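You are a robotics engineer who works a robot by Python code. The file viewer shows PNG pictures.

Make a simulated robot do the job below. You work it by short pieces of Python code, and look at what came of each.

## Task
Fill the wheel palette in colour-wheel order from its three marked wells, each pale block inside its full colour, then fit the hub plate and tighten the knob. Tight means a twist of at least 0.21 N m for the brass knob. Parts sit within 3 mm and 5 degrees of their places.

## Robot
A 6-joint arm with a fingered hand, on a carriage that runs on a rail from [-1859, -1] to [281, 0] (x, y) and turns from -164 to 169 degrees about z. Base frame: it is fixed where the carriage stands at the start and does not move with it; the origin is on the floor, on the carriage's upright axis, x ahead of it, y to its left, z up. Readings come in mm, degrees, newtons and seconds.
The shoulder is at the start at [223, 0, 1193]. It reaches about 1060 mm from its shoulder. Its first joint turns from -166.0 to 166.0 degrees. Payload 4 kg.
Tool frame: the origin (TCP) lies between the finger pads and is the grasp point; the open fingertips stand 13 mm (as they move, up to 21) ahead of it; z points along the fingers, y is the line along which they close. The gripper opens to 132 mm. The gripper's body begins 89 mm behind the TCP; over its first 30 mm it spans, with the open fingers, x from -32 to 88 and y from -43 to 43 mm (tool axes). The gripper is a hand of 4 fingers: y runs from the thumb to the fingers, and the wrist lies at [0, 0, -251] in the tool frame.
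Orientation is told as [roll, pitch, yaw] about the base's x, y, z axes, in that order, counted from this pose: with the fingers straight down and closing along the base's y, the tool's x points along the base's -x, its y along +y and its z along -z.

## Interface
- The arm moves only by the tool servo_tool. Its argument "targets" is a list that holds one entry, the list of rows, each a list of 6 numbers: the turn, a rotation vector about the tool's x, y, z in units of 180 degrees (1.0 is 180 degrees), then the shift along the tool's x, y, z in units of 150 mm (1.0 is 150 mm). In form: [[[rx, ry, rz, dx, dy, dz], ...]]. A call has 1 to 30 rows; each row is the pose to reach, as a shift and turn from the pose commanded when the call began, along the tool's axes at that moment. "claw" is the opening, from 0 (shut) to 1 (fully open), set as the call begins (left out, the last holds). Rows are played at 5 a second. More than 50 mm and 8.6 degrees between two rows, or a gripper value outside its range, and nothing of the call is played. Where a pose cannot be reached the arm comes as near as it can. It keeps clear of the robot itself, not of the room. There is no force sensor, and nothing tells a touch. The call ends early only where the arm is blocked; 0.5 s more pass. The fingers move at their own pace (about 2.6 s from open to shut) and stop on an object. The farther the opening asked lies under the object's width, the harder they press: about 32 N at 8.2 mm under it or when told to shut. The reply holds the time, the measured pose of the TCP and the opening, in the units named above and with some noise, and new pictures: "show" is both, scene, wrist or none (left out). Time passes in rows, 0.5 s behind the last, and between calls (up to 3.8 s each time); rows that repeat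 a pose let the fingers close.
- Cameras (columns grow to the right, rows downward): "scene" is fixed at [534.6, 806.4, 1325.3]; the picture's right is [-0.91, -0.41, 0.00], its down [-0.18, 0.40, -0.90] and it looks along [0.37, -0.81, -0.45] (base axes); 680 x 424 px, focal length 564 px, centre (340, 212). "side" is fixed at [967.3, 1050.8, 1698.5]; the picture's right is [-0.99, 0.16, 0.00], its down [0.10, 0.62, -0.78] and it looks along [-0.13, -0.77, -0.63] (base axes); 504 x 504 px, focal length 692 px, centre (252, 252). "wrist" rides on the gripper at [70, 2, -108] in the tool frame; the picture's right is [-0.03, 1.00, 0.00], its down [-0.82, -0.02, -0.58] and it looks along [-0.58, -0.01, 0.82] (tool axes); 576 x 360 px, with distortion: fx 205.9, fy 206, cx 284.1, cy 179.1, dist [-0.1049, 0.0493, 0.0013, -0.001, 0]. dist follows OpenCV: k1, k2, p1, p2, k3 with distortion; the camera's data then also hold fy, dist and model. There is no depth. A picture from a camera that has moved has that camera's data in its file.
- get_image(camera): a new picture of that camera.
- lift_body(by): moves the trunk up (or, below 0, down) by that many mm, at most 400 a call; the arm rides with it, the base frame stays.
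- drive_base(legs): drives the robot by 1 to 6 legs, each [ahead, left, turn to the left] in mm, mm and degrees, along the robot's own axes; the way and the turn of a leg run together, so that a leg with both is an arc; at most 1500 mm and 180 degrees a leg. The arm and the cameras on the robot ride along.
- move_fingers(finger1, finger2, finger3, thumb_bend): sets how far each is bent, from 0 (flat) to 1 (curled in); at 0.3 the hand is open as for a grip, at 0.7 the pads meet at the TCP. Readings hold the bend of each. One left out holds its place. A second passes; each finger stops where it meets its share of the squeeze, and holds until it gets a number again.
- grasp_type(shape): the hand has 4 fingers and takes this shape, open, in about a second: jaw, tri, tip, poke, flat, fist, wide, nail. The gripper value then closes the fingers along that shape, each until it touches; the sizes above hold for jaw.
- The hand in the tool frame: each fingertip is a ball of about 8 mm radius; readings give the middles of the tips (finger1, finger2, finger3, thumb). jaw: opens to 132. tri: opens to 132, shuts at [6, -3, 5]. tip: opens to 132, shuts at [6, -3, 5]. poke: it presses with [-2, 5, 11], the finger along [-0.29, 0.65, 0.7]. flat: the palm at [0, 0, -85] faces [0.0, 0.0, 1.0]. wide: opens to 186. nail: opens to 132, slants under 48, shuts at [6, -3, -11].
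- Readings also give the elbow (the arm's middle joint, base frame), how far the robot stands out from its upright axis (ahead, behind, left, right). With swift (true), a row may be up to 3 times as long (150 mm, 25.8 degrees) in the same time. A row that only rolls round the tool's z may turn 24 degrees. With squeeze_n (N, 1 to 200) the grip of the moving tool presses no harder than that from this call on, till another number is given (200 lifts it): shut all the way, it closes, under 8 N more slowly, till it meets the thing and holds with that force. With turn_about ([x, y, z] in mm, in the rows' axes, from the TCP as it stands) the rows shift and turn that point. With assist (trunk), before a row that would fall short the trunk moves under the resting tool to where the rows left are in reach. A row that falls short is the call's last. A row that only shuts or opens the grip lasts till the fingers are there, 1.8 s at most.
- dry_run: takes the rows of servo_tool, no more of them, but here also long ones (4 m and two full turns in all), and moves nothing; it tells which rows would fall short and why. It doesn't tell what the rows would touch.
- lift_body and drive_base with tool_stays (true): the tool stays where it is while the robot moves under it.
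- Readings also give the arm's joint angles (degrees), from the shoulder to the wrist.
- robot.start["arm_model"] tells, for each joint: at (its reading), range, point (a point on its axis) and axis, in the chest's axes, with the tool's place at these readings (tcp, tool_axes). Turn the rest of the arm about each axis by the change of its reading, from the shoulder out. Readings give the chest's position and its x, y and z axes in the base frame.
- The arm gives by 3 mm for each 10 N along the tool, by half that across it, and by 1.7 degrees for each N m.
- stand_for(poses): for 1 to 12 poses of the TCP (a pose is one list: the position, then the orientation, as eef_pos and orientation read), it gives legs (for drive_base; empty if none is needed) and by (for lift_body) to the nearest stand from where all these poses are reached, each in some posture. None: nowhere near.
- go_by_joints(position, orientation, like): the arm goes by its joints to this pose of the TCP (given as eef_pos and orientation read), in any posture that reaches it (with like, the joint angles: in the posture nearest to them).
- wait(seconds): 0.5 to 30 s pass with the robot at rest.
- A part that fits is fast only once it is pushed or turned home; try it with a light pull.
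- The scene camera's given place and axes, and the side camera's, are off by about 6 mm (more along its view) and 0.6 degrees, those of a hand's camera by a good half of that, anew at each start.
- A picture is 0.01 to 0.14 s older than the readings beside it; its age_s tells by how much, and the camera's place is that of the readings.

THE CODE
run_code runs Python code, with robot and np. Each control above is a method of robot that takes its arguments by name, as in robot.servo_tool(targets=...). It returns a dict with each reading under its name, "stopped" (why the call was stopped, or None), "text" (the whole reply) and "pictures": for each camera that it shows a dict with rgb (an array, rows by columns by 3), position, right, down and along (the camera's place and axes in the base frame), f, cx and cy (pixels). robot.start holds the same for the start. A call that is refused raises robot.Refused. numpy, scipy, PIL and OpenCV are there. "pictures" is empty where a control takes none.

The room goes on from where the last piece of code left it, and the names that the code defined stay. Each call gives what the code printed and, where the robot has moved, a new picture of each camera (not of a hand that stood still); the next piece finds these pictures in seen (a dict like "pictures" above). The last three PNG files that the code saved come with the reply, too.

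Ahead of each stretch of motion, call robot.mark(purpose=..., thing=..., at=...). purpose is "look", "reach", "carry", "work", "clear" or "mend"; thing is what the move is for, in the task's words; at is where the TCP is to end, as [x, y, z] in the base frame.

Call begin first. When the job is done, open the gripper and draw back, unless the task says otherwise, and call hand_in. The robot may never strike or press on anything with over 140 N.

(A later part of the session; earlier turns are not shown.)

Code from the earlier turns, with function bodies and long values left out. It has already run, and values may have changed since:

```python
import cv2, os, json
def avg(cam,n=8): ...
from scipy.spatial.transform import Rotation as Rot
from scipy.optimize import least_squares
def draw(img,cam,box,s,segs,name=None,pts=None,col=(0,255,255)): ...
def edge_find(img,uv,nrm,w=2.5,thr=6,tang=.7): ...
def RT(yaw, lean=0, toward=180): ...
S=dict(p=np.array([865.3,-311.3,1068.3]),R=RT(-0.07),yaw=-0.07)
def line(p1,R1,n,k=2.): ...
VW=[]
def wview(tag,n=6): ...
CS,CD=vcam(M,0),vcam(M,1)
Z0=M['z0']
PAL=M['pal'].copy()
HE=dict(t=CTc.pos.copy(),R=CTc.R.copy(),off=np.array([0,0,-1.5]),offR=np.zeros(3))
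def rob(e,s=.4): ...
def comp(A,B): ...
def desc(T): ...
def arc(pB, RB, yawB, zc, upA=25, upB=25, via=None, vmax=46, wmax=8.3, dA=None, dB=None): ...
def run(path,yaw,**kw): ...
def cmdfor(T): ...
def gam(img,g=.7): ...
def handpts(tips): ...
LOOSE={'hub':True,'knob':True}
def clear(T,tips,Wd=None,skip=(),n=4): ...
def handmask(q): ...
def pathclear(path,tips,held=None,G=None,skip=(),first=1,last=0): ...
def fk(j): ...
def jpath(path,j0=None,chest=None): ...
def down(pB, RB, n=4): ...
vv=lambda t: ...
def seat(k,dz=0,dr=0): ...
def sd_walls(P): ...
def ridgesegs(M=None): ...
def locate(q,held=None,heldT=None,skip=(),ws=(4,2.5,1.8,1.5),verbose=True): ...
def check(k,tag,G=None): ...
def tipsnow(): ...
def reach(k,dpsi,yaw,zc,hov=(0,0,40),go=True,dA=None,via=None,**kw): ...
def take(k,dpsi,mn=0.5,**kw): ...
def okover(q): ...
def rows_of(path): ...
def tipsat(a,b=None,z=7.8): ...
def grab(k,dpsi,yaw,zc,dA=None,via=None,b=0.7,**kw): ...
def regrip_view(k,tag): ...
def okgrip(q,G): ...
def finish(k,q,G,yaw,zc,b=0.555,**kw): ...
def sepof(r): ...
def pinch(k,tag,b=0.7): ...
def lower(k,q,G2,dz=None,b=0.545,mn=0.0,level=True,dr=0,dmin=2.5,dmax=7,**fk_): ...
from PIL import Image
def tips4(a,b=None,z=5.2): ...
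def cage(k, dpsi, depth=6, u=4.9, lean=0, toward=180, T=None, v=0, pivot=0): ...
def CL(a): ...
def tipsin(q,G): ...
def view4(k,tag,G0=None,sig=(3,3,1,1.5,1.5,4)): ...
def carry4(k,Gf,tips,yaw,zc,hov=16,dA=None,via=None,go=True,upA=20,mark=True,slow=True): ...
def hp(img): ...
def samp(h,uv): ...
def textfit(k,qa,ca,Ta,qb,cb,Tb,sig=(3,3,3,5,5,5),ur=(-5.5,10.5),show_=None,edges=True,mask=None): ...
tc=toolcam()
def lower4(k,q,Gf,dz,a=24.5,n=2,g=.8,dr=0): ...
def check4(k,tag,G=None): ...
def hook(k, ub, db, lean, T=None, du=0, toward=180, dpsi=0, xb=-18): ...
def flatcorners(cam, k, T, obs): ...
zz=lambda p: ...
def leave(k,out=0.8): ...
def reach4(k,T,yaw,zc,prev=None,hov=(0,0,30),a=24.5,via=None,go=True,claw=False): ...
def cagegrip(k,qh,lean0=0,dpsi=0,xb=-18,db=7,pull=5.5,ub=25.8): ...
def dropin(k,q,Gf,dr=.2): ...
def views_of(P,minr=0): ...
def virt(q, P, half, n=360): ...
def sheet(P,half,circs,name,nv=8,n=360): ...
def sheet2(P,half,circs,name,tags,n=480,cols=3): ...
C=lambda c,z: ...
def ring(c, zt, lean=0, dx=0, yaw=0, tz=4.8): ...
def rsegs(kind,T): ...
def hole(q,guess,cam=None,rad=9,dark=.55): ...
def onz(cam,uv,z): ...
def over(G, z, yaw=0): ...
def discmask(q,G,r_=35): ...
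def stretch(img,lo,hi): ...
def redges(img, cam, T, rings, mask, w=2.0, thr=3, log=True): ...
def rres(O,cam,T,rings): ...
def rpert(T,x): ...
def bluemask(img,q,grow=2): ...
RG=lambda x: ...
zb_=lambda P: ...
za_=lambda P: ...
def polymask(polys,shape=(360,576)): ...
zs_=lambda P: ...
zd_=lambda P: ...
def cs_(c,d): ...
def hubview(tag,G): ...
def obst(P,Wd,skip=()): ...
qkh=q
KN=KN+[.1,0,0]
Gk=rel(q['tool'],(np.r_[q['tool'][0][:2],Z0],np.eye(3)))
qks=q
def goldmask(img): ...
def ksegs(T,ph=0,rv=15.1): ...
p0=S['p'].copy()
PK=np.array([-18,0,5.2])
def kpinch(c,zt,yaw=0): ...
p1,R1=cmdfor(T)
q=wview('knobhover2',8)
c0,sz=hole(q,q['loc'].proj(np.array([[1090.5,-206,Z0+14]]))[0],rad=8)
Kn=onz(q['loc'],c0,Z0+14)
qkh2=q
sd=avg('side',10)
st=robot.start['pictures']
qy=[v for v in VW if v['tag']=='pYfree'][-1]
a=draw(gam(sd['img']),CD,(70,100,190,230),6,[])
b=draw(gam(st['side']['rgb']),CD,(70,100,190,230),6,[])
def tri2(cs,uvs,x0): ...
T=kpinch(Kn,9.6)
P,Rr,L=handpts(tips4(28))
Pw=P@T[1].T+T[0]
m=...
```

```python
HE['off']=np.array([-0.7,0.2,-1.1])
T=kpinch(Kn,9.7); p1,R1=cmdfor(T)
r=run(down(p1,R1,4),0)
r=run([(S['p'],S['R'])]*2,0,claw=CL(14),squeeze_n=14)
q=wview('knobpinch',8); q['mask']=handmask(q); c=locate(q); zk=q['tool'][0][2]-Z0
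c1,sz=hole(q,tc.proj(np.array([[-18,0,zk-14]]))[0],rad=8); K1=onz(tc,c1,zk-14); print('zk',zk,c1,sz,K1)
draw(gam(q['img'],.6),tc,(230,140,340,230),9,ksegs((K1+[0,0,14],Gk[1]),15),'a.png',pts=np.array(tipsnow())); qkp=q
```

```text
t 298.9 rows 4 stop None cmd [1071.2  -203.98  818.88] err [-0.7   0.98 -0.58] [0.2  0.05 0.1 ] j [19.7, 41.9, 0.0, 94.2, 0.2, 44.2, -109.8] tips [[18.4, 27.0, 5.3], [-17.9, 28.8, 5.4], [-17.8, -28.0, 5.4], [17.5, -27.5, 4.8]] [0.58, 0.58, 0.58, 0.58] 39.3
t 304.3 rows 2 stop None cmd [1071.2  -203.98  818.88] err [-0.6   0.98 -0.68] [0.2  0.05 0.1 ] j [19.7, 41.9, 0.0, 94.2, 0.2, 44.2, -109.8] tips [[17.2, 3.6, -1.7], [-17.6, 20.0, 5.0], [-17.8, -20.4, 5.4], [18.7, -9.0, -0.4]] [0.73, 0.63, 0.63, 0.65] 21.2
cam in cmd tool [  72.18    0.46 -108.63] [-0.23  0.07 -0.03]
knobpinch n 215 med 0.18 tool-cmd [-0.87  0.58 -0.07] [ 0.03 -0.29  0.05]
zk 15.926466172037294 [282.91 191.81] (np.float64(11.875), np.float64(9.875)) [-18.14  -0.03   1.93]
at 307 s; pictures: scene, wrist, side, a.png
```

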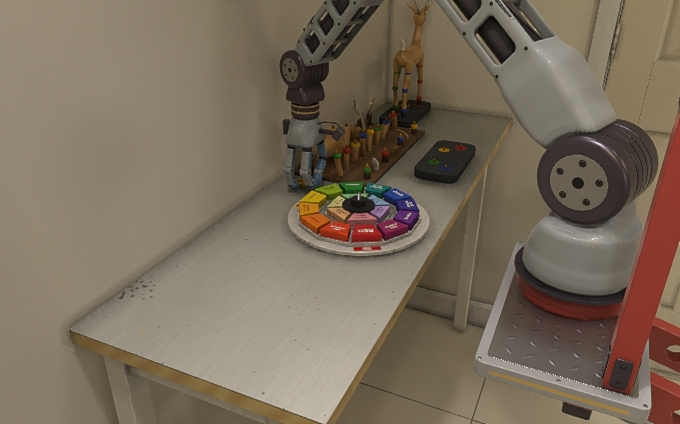

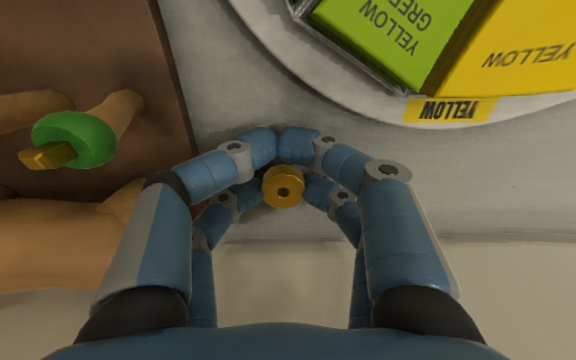

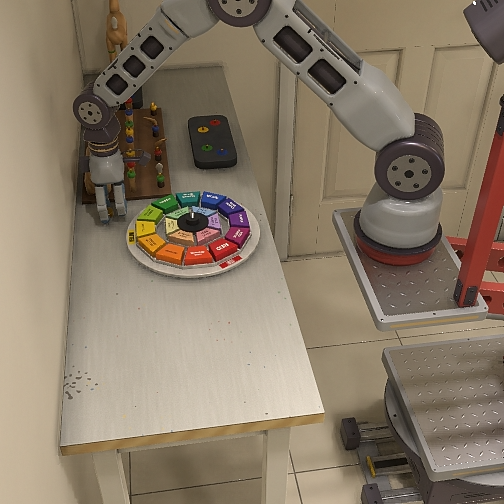

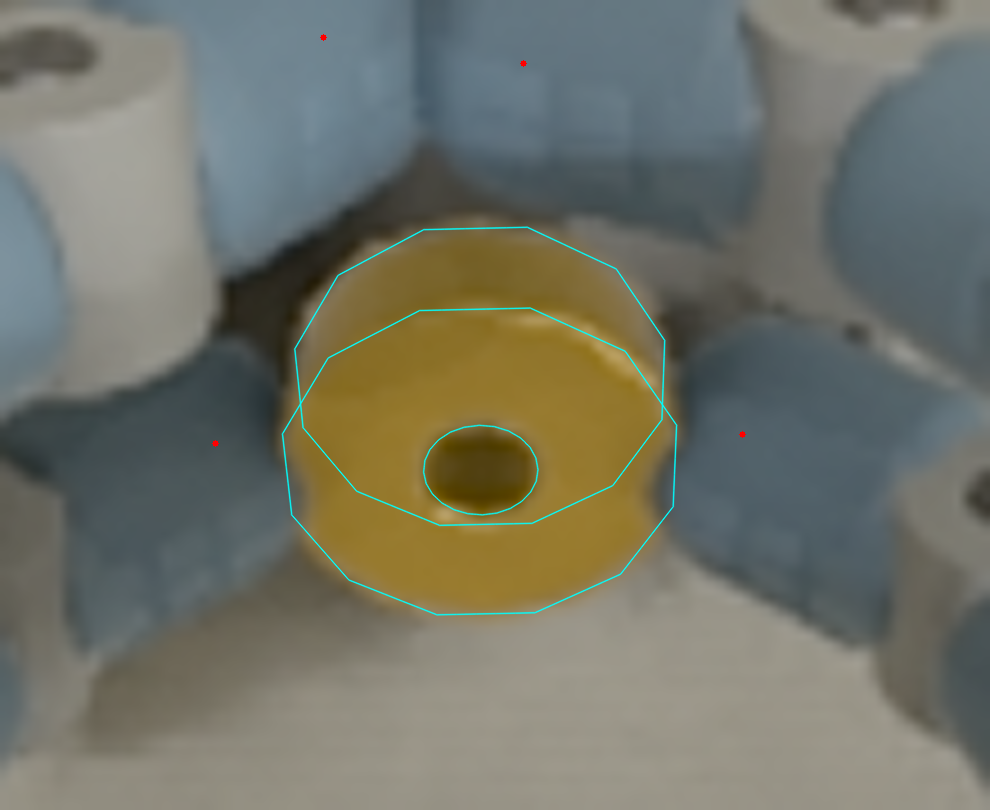

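```python
LOOSE['knob']=False
Gk2=(np.array([-18.1,0,15.6]),Gk[1]); HE['off']=np.array([-0.3,-0.2,-1.0])
pB_,RB_=over(Gk2,67.5,55); path=arc(pB_,RB_,55,pB_[2]+5,upA=14,upB=2,dA=(-.1,.35,1))
path=[(S['p']+(path[0][0]-S['p'])*.25,S['R'])]+path
print(len(path),pathclear(path,tipsnow(),first=1),jpath(path)[-1])
for p,R in path:
    k_=p+R@Gk2[0]; print(p.round(0),'knob-stud',round(np.linalg.norm(k_[:2]-PAL[:2]),1),'underside',round(k_[2]-Z0,1),clear((p,R),tipsnow(),n=1))
robot.mark(purpose='carry',thing='brass knob',at=[float(v) for v in pB_-[0,0,6]])
r=run(path[:2],0)
q=wview('knoblift3',6); c2,sz=hole(q,c1,rad=8); print(c1,c2,sz)
assert np.abs(c2-c1).max()<1.2
r=run(path[2:],55)
def knobview(tag,G,zt=1.6):
    q=wview(tag,10); q['mask']=handmask(q); mk=q['mask'].astype(np.uint8); cv2.circle(mk,(283,187),30,1,-1); q['mask']=mk>0; c=locate(q)
    c2,sz=hole(q,c1,rad=8); K=onz(tc,c2,zt); q['K']=K; print('hole px',c2,sz,'in tool',K,'underside vs stud',(q['tool'][0]+q['tool'][1]@(K+[0,0,14])-C(PAL,0)).round(2),'yaw err',np.degrees(Rot.from_matrix(q['tool'][1]@q['cmd'][1].T).as_rotvec())[2].round(2))
    a=draw(gam(q['img'],.7),tc,(240,145,330,225),8,ksegs((K+[0,0,14],Gk[1]),0)); b=draw(gam(qkp['img'],.6),tc,(240,145,330,225),8,ksegs((K+[0,0,14],Gk[1]),0)); Image.fromarray(np.hstack([a,b])).save('a.png')
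    sc=avg('scene',10); sd=avg('side',10); q['sc'],q['sd']=sc['img'],sd['img']
    a=draw(gam(sc['img'],.6),CS,(335,172,385,217),16,[]); b=draw(gam(sd['img'],.6),CD,(168,190,218,235),16,[]); Image.fromarray(np.hstack([a,b])).save('b.png')
    return q
q=knobview('knobover',Gk2)
```

```text
12 (6.4, 'table', 'f3d', 1) [  17.55   16.45    0.    127.5    -0.08   36.19 -162.39]
[1071. -203.  821.] knob-stud 205.0 underside 2.6 [(5.1, 'table', 'f3d')]
[1070. -201.  828.] knob-stud 203.3 underside 9.5 [(9.0, 'kit', 'f3p')]
[1067. -194.  846.] knob-stud 197.4 underside 27.9 [(16.6, 'kit', 'f3p')]
[1056. -183.  870.] knob-stud 180.9 underside 51.9 [(34.3, 'kit', 'f3m')]
[1034. -171.  886.] knob-stud 154.8 underside 67.3 [(43.8, 'YG', 'f2d')]
[1009. -161.  891.] knob-stud 126.7 underside 72.9 [(43.7, 'Y', 'f2d')]
[ 984. -153.  892.] knob-stud 98.3 underside 73.5 [(43.7, 'YG', 'f3d')]
[ 958. -144.  892.] knob-stud 68.7 underside 73.5 [(43.2, 'hubon', 'f2d')]
[ 932. -136.  892.] knob-stud 39.7 underside 73.2 [(20.8, 'stud', 'f2d')]
[ 913. -129.  891.] knob-stud 18.2 underside 72.7 [(13.7, 'stud', 'f2d')]
[ 900. -125.  890.] knob-stud 4.4 underside 71.7 [(15.9, 'stud', 'f2d')]
[ 897. -124.  887.] knob-stud 0.3 underside 68.5 [(15.6, 'stud', 'f2d')]
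t 309.2 rows 2 stop None cmd [1070.28 -200.77  828.07] err [-1.78  0.07 -2.27] [0.2  0.05 0.1 ] j [19.4, 40.9, 0.0, 94.6, 0.1, 44.7, -109.6] tips [[17.2, 3.6, -1.7], [-17.6, 20.0, 5.0], [-17.8, -20.4, 5.4], [18.7, -9.0, -0.4]] [0.73, 0.63, 0.63, 0.65] 21.2
cam in cmd tool [  71.8     1.59 -108.08] [-0.21  0.02 -0.02]
[282.91 191.81] [282.92 191.8 ] (np.float64(12.0), np.float64(9.875))
t 314.4 rows 10 stop None cmd [ 896.58 -124.22  886.98] err [ 0.72 -0.88 -1.08] [ 0.11  0.01 -0.2 ] j [17.6, 16.6, 0.0, 127.5, 0.1, 36.1, -162.5] tips [[17.2, 3.6, -1.7], [-17.6, 20.0, 5.0], [-18.2, -18.9, 5.8], [18.7, -9.0, -0.4]] [0.73, 0.63, 0.63, 0.65] 21.2
cam in cmd tool [  71.14    1.28 -107.94] [-0.19 -0.04  0.04]
knobover n 739 med 0.17 tool-cmd [-0.16 -0.38 -0.88] [ 0.08 -0.05  0.14]
hole px [283.18 191.32] (np.float64(13.0), np.float64(9.875)) in tool [-17.47   0.17   1.6 ] underside vs stud [-0.39 -0.58 67.62] yaw err 0.14
at 328 s; pictures: scene, wrist, side, a.png, b.png
```

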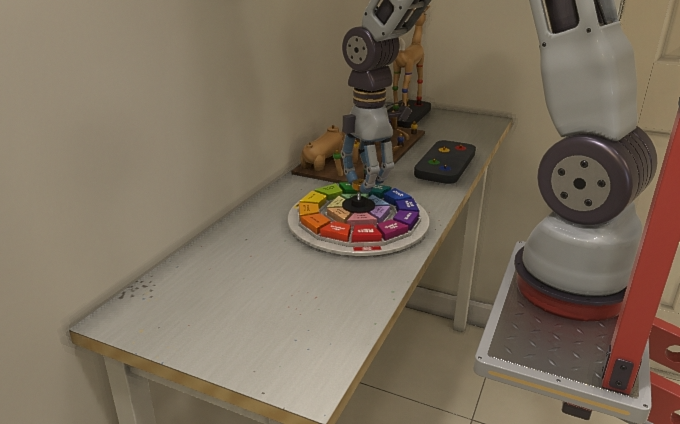

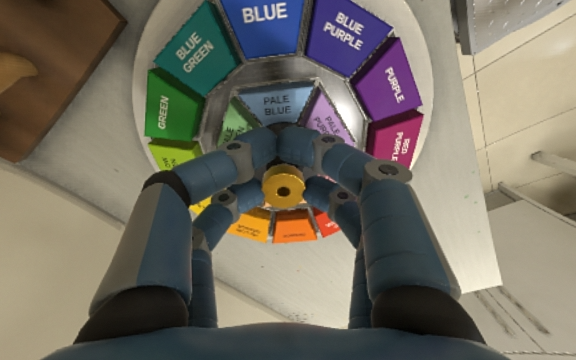

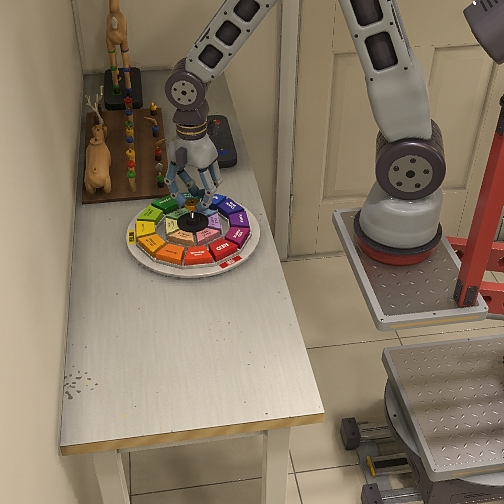

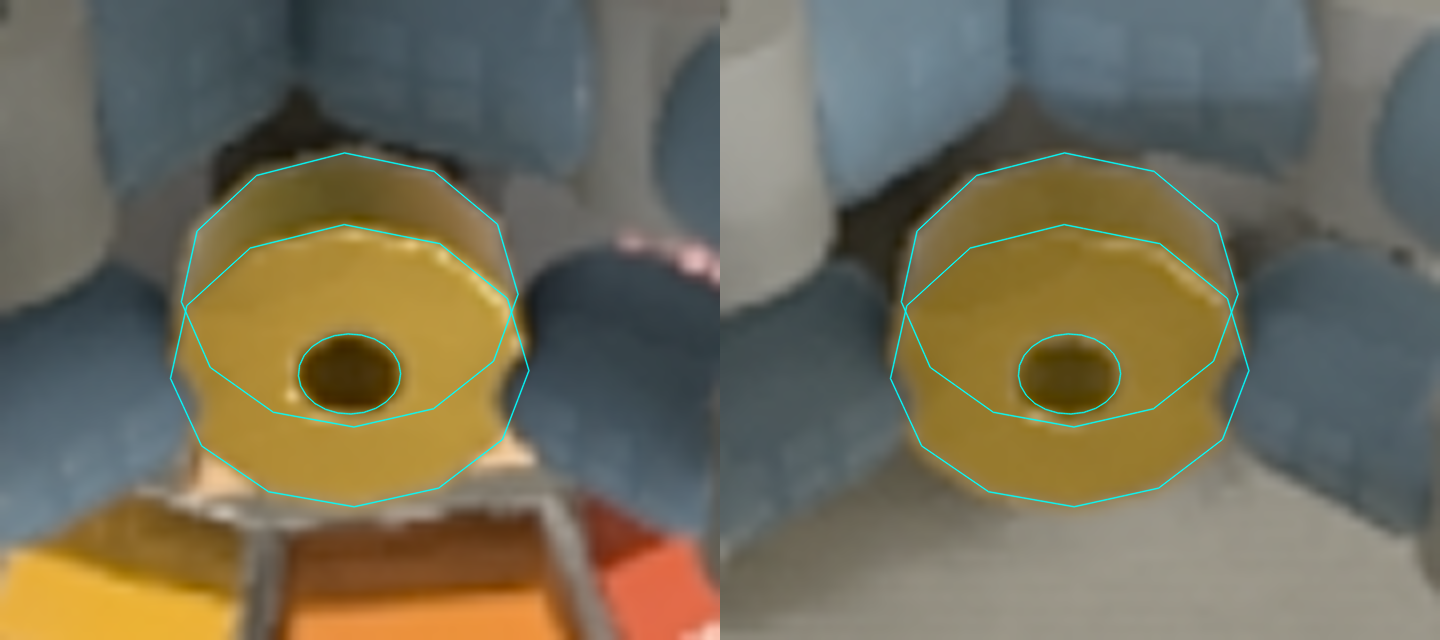

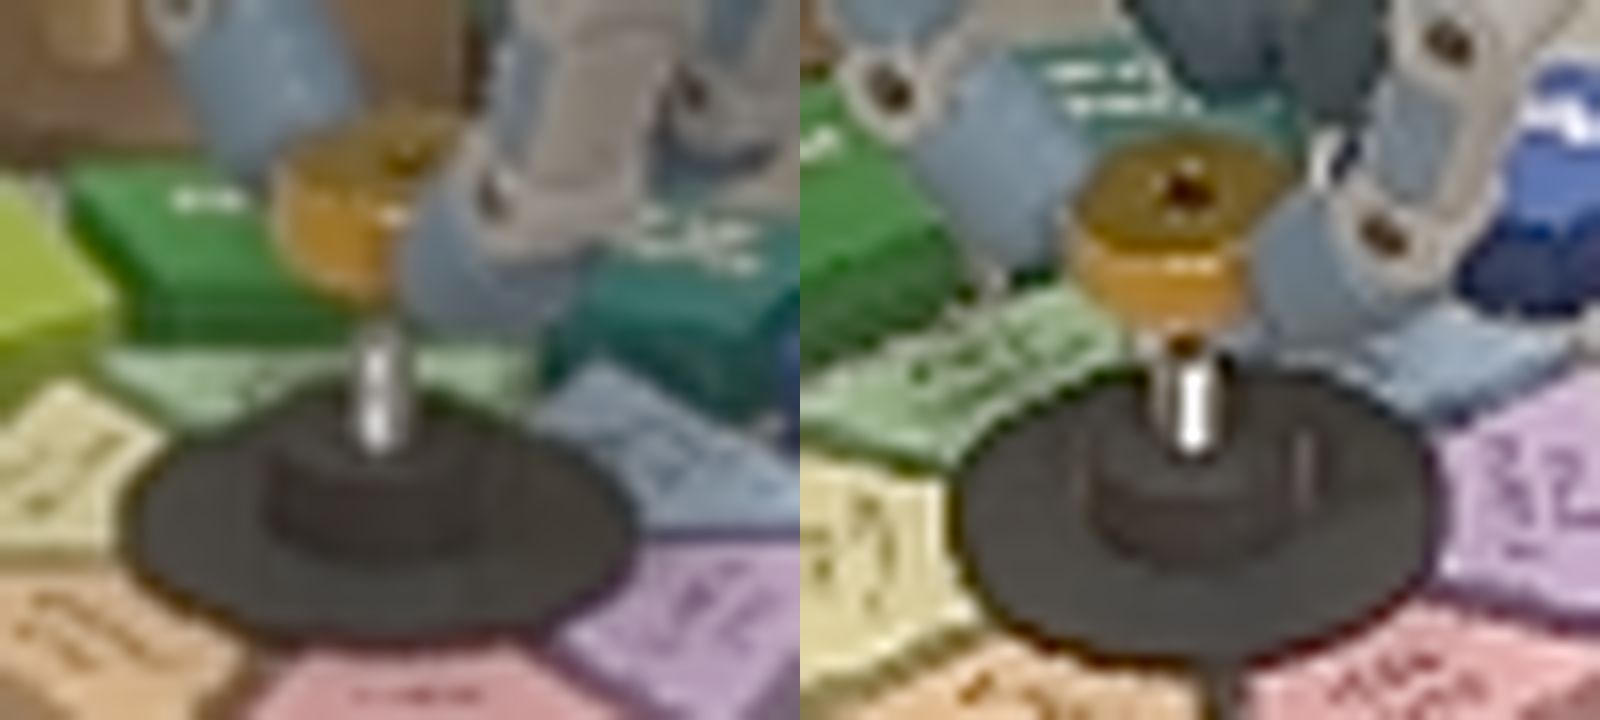

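```python
qko=q
def kpts(d,ph,o):
    # model edge points: (index, local point, local tangent); d=(r_vertex,z_low,z_top,r_hole)
    out=[]
    for i in range(12):
        a,b=np.radians(ph+30*i),np.radians(ph+30*i+30); m=(a+b)/2; A=d[0]*np.array([np.cos(a),np.sin(a),0]); B=d[0]*np.array([np.cos(b),np.sin(b),0])
        fc=(o[0]*np.cos(m)+o[1]*np.sin(m)-d[0])/np.linalg.norm(o)
        for u in np.linspace(.12,.88,5):
            if fc>.05: out.append((0,i,u))
            if fc<-.02: out.append((1,i,u))
            if fc>.25: out.append((3,i,u))
        for u in(.25,.75): out.append((2,i,u))
    return np.array(out)
def kpos(I,d,ph,du=0):
    a=np.radians(ph+30*I[:,1]); b=a+np.radians(30); u=I[:,2]+du; r_=np.where(I[:,0]==2,d[3]*1.026,np.where(I[:,0]==3,d[0]-d[4],d[0])); z=np.where(I[:,0]==0,d[1],d[2])
    return np.c_[r_*(np.cos(a)*(1-u)+np.cos(b)*u),r_*(np.sin(a)*(1-u)+np.sin(b)*u),z]
def kmeas(img,cam,T,d,ph,mask,w,kinds=(0,1,2,3)):
    I=kpts(d,ph,(cam.pos-T[0])@T[1]); I=I[np.isin(I[:,0],kinds)]; uv=cam.proj(kpos(I,d,ph)@T[1].T+T[0]); tg=cam.proj(kpos(I,d,ph,.05)@T[1].T+T[0])-uv; tg/=np.linalg.norm(tg,axis=1)[:,None]; nr=np.c_[tg[:,1],-tg[:,0]]
    f=img.astype(np.float32); s_,ok=edge_find(f,uv,nr,w=w,thr=4,tang=.5)
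    if mask is not None: ok&=~mask[np.round(uv[:,1]).astype(int),np.round(uv[:,0]).astype(int)]
    return I[ok],(uv+s_[:,None]*nr)[ok],nr[ok]
def kres(O,cam,T,d,ph): return ((cam.proj(kpos(O[0],d,ph)@T[1].T+T[0])-O[1])*O[2]).sum(1)
KD=np.array([15.1,3,14,4.3,.3]); cal=[(qkh2,qkh2['loc'],(np.r_[Kn[:2],Z0],np.eye(3)),0),(qkh,qkh['loc'],(np.r_[KN[:2],Z0],np.eye(3)),15)]
x=np.r_[KD[[0,1,3,4]],0,0,0,0,0,15.]
best=[]
for q_,c_,T_,_ in cal:
    sc_=[(np.median(np.abs(kres(kmeas(q_['img'],c_,T_,KD,ph,None,1.5,(0,1)),c_,T_,KD,ph))),ph) for ph in range(0,30,3)]; best.append(min(sc_)[1])
x[6],x[9]=best; print(best)
dd=lambda x:np.array([x[0],x[1],14,x[2],x[3]])
for w in(1.5,1.2):
    OO=[kmeas(q_['img'],c_,rpert(T_,np.r_[x[4+3*i:6+3*i],0,0,0]),dd(x),x[6+3*i],None,w) for i,(q_,c_,T_,_) in enumerate(cal)]
    s=least_squares(lambda x:np.concatenate([rob(kres(OO[i],c_,rpert(T_,np.r_[x[4+3*i:6+3*i],0,0,0]),dd(x),x[6+3*i])) for i,(q_,c_,T_,_) in enumerate(cal)]),x); x=s.x
KD=dd(x); print('dims',KD,x[4:])
mkK=np.zeros((360,576),bool); mkK[186:202,:266]=True; mkK[186:202,301:]=True
def kfit(q,G,ph,mask=mkK,sig=(2,2,1,5,5,10),quiet=False):
    x=np.zeros(6); sig=np.array(sig,float)
    for w in(2,1.5,1.2):
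        O=kmeas(q['img'],tc,rpert(G,x),KD,ph+x[5],mask,w); s=least_squares(lambda x:np.r_[rob(kres(O,tc,rpert(G,x),KD,ph+x[5])),x/sig],x); x=s.x
    G2=rpert(G,x)
    if not quiet: print(q['tag'],desc(G2),'phase',round(ph+x[5],1),'sd',np.sqrt(np.diag(np.linalg.inv(s.jac.T@s.jac))),len(O[0]),np.median(np.abs(kres(O,tc,G2,KD,ph+x[5]))).round(2))
    return G2,ph+x[5],O
G_,ph_,O=kfit(qks,(np.array([0,-1,14.2]),Gk[1]),15,None)
G_,ph_,O=kfit(qkp,Gk2,0)
Gk3,ph3,O=kfit(qko,Gk2,0); Tb=comp(qko['tool'],Gk3); print(Tb[0]-C(PAL,0),desc(Tb)[3:])
c=draw(gam(qko['img'],.7),tc,(245,155,325,220),12,ksegs(Gk3,ph3,KD[0]))
for o in O[1]: cv2.circle(c,tuple(((o+.5-[245,155])*12-.5).round().astype(int).tolist()),2,(255,0,0),-1)
Image.fromarray(c).save('a.png')
a=draw(gam(qko['sc'],.6),CS,(345,174,375,201),24,ksegs(Tb,ph3,KD[0])); b=draw(gam(qko['sd'],.6),CD,(177,193,207,220),24,ksegs(Tb,ph3,KD[0])); Image.fromarray(np.hstack([a,b])).save('b.png')
```

```text
[9, 3]
dims [15.2   3.98 14.    4.22 -0.15] [ 0.17 -0.11  3.86  0.1  -0.01  4.31]
knobslid [ -0.06  -1.23  14.37 179.45   0.25 179.8 ] phase 10.8 sd [0.45 0.25 0.51 1.22 0.84 1.94] 91 0.14
knobpinch [-16.34  -0.21  14.13 179.44  -1.41 179.81] phase 0.5 sd [0.64 0.27 0.68 1.13 0.83 2.51] 87 0.28
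knobover [-16.33   0.06  14.44 179.72  -1.38 179.8 ] phase 0.6 sd [0.7  0.26 0.72 1.11 0.89 2.78] 79 0.21
[-0.96 -1.57 68.78] [-0.16  1.37 55.24]
at 328 s; pictures: a.png, b.png
```

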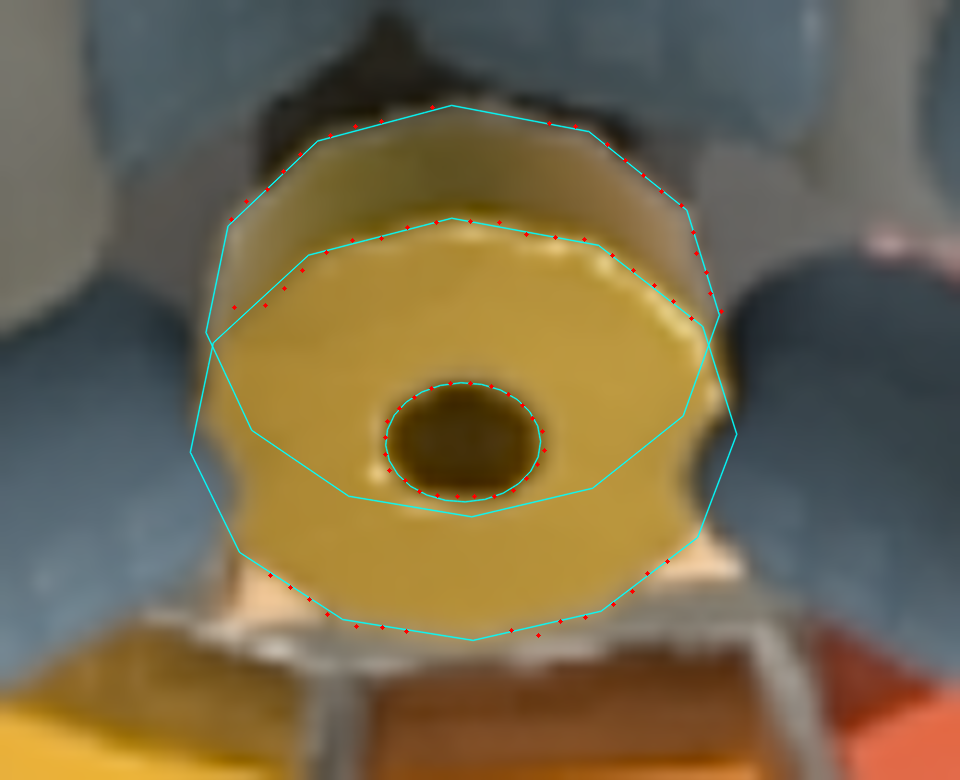

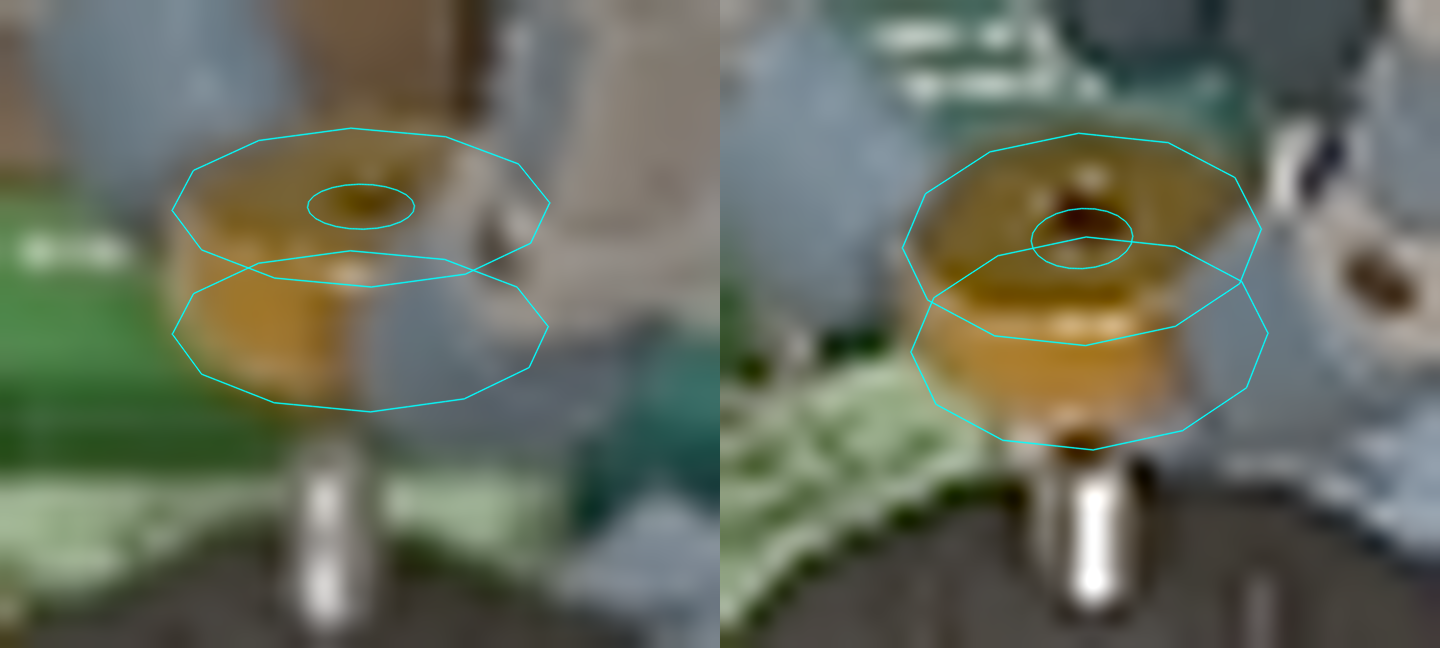

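```python
Gk4=(Gk3[0]+np.array([.62,0,-.78])*.7,Gk3[1]); e=comp(qko['tool'],Gk4)[0]-C(PAL,64); print(e)
p0=S['p'].copy(); p1=p0-e*[.95,.8,1]
r=run([(p0+(p1-p0)*[.75,.75,.45],S['R']),(p1,S['R'])],55)
def kview(tag,G,ph,n=3,fit=True):
    q=wview(tag,n); q['mask']=handmask(q); mk=q['mask'].astype(np.uint8); cv2.circle(mk,(283,187),30,1,-1); q['mask']=mk>0; c=locate(q)
    q['yawerr']=np.degrees(Rot.from_matrix(q['tool'][1]@q['cmd'][1].T).as_rotvec())[2]
    G2,ph2,O=kfit(q,G,ph,sig=(2,2,.7,4,4,10)); q['G'],q['ph']=G2,ph2; Tb=comp(q['tool'],G); print('knob (as held) vs stud',(Tb[0]-C(PAL,0)).round(2),'as fitted',(comp(q['tool'],G2)[0]-C(PAL,0)).round(2),'yaw err',q['yawerr'].round(2))
    draw(gam(q['img'],.7),tc,(235,145,335,225),10,ksegs(G,ph,KD[0]),'a.png')
    sc=avg('scene',n); sd=avg('side',n); q['sc'],q['sd']=sc['img'],sd['img']
    a=draw(gam(q['sc'],.6),CS,(342,174,378,210),20,ksegs(Tb,ph,KD[0])[12:]); b=draw(gam(q['sd'],.6),CD,(174,193,210,229),20,ksegs(Tb,ph,KD[0])[12:]); Image.fromarray(np.hstack([a,b])).save('b.png')
    return q
q=kview('knobnear',Gk4,ph3)
```

```text
[-1.21 -1.92  5.33]
t 330.9 rows 2 stop None cmd [ 897.73 -122.68  881.66] err [-2.13  0.08 -2.26] [ 0.03  0.07 -0.2 ] j [17.2, 17.2, 0.0, 127.8, 0.0, 35.2, -162.1] tips [[17.2, 3.6, -1.7], [-17.6, 20.0, 5.0], [-18.2, -18.9, 5.8], [18.7, -9.0, -0.4]] [0.73, 0.63, 0.63, 0.65] 21.2
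cam in cmd tool [  69.83    3.74 -107.73] [-0.18 -0.04  0.06]
knobnear n 735 med 0.16 tool-cmd [-1.    0.38 -1.42] [ 0.06 -0.03  0.16]
knobnear [-15.05   0.01  13.17 179.71  -2.22 179.81] phase -0.6 sd [0.52 0.25 0.52 1.09 0.77 2.56] 86 0.25
knob (as held) vs stud [-0.91  0.38 63.45] as fitted [-1.35 -0.35 64.18] yaw err 0.16
at 336 s; pictures: scene, wrist, side, a.png, b.png
```

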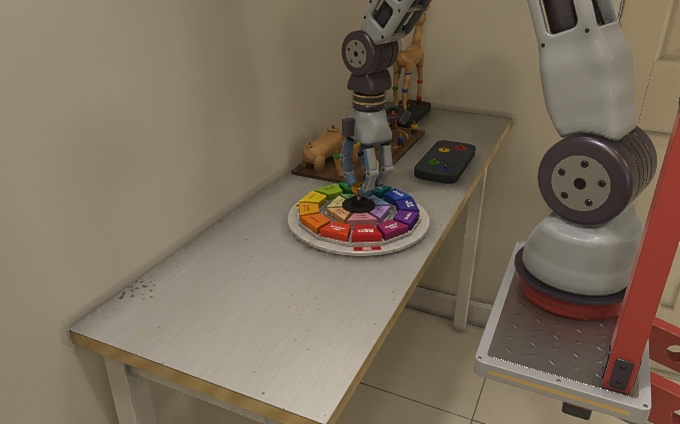

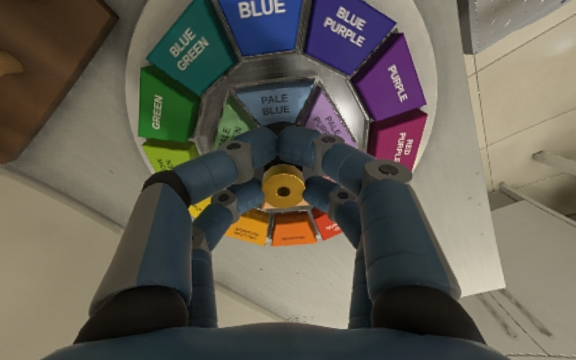

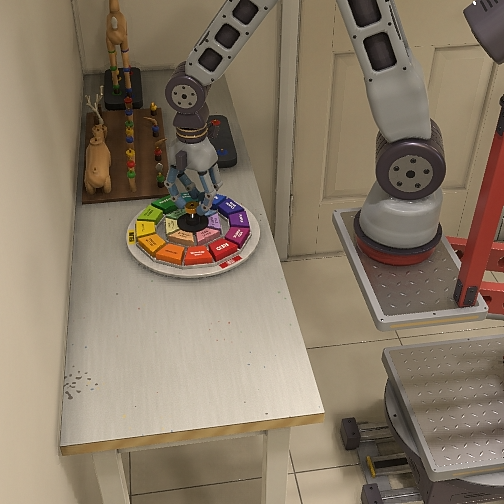

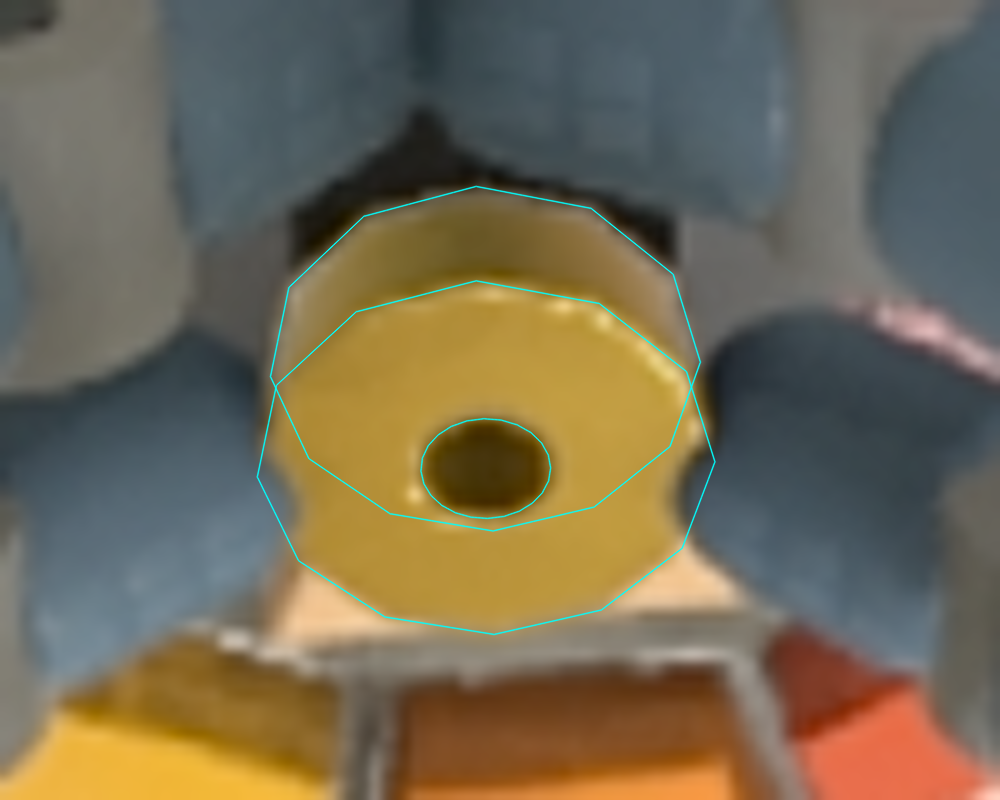

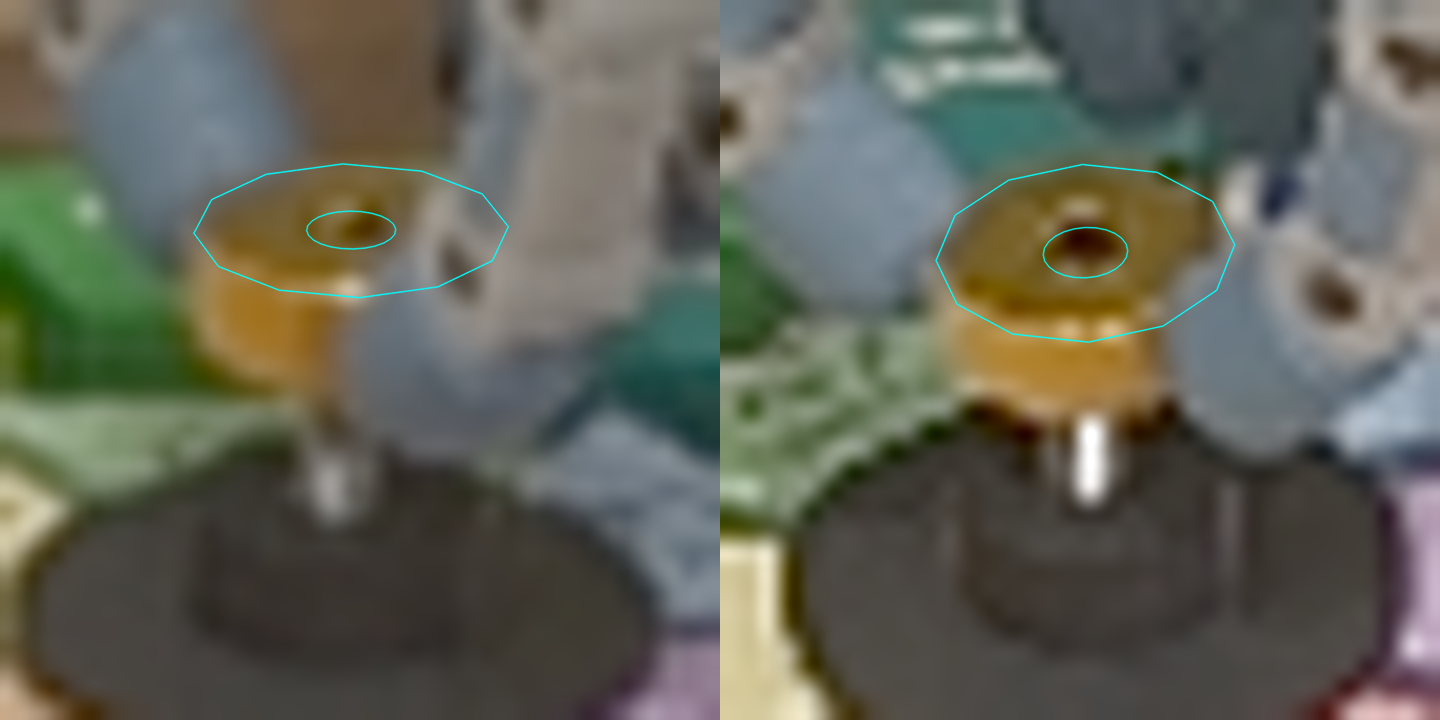

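```python
Gk5=(np.array([-15.4,0,13.5]),Gk3[1]); qkn=q
p0=S['p'].copy()
r=run([(p0+[1,.1,-.6],S['R']),(p0+[1,.1,-2.6],S['R']),(p0+[.9,.1,-5],S['R'])],55)
q=kview('knobon',Gk5,0,n=2)
```

```text
t 339.2 rows 3 stop None cmd [ 898.63 -122.58  876.66] err [-0.73  0.08 -0.76] [ 0.03  0.07 -0.2 ] j [17.1, 17.8, 0.0, 127.8, 0.0, 34.6, -162.0] tips [[17.2, 3.6, -1.7], [-17.6, 20.0, 5.0], [-18.2, -18.9, 5.8], [18.7, -9.0, -0.4]] [0.73, 0.63, 0.63, 0.65] 21.2
cam in cmd tool [  71.05    2.28 -108.38] [-0.16 -0.06  0.06]
knobon n 753 med 0.17 tool-cmd [-0.82  0.34 -0.91] [ 0.1  -0.01  0.16]
knobon [-14.78   0.02  12.82 179.78  -2.25 179.81] phase 0.1 sd [0.51 0.26 0.52 1.11 0.75 2.53] 86 0.25
knob (as held) vs stud [-0.07  0.   59.37] as fitted [-0.44 -0.49 60.05] yaw err 0.16
at 343 s; pictures: scene, wrist, side, a.png, b.png
```

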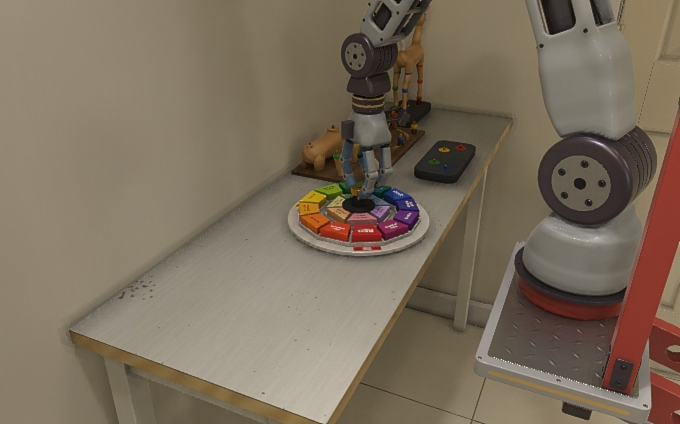

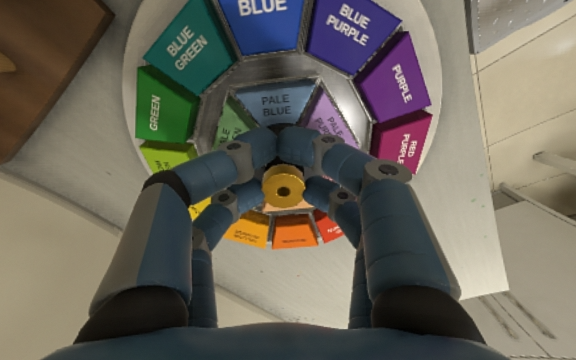

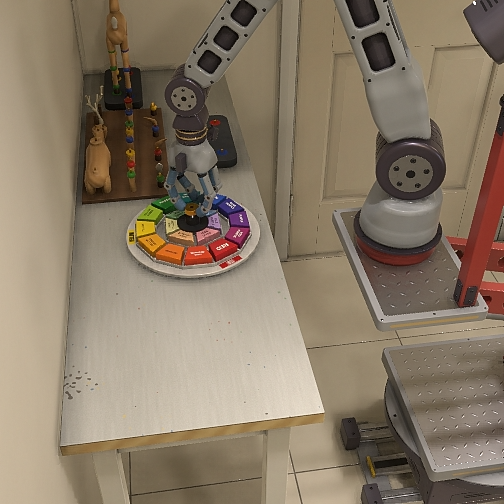

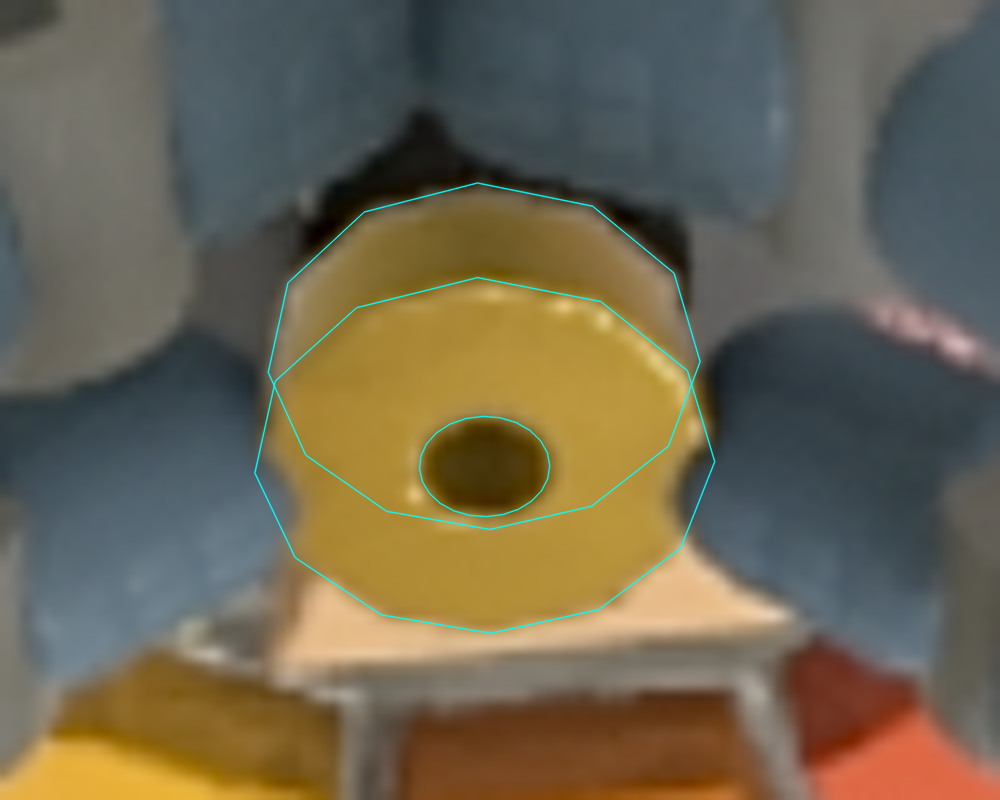

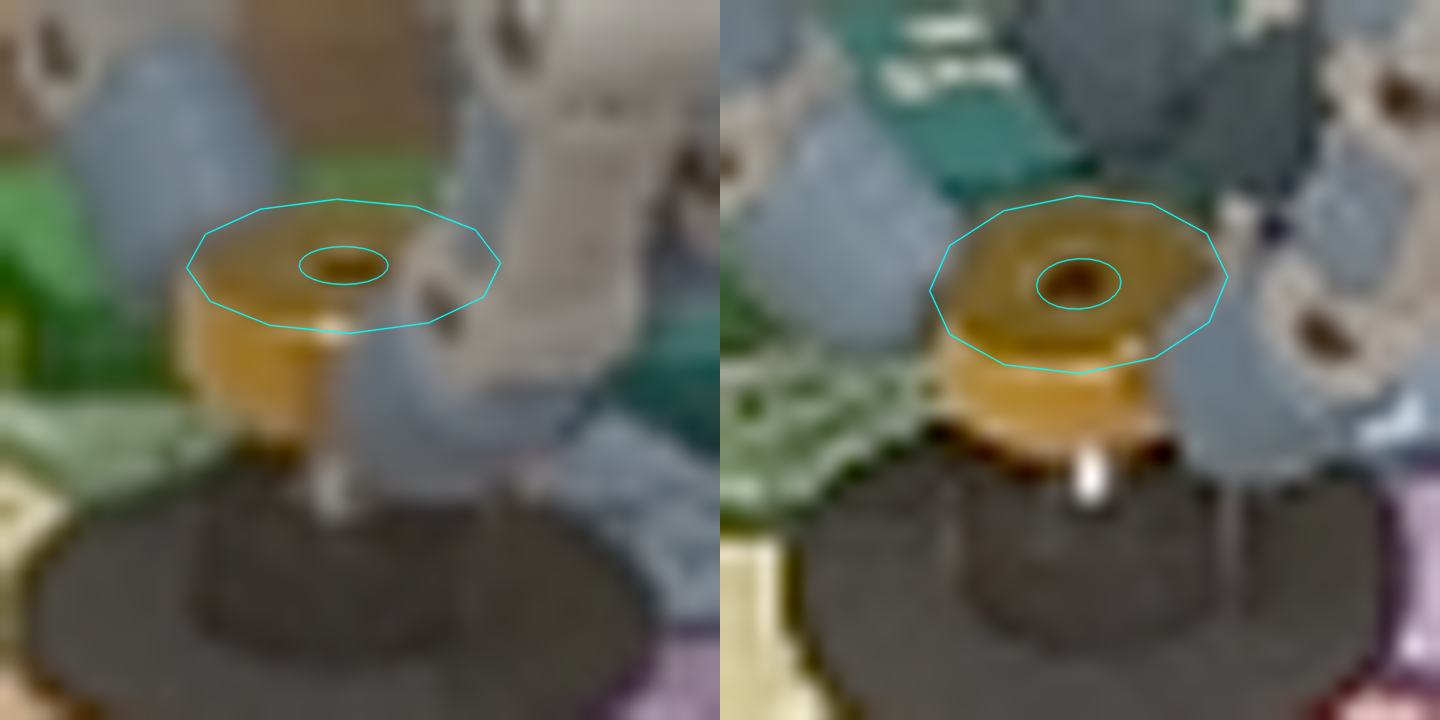

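```python
p0=S['p'].copy()
r=run([(p0+[0,0,-2],S['R']),(p0+[0,0,-4],S['R'])],55)
q=kview('knobon2',Gk5,0,n=2)
```

```text
t 346.3 rows 2 stop None cmd [ 898.63 -122.58  872.66] err [-0.83  0.98  0.64] [ 0.03  0.07 -0.2 ] j [17.1, 18.2, 0.0, 128.0, 0.0, 34.0, -162.1] tips [[17.2, 3.6, -1.7], [-17.6, 20.0, 5.0], [-17.7, -18.2, 3.5], [18.7, -9.0, -0.4]] [0.73, 0.63, 0.64, 0.65] 21.3
cam in cmd tool [  70.89    2.75 -107.73] [-0.07 -0.12  0.09]
knobon2 n 770 med 0.17 tool-cmd [-0.78  0.34 -0.27] [ 0.14 -0.03  0.18]
knobon2 [-14.58   0.2   12.75 179.92  -2.2  179.81] phase 0.3 sd [0.51 0.26 0.52 1.13 0.84 2.5 ] 82 0.25
knob (as held) vs stud [-0.02  0.02 56.02] as fitted [-0.66 -0.54 56.76] yaw err 0.18
at 350 s; pictures: scene, wrist, side, a.png, b.png
```

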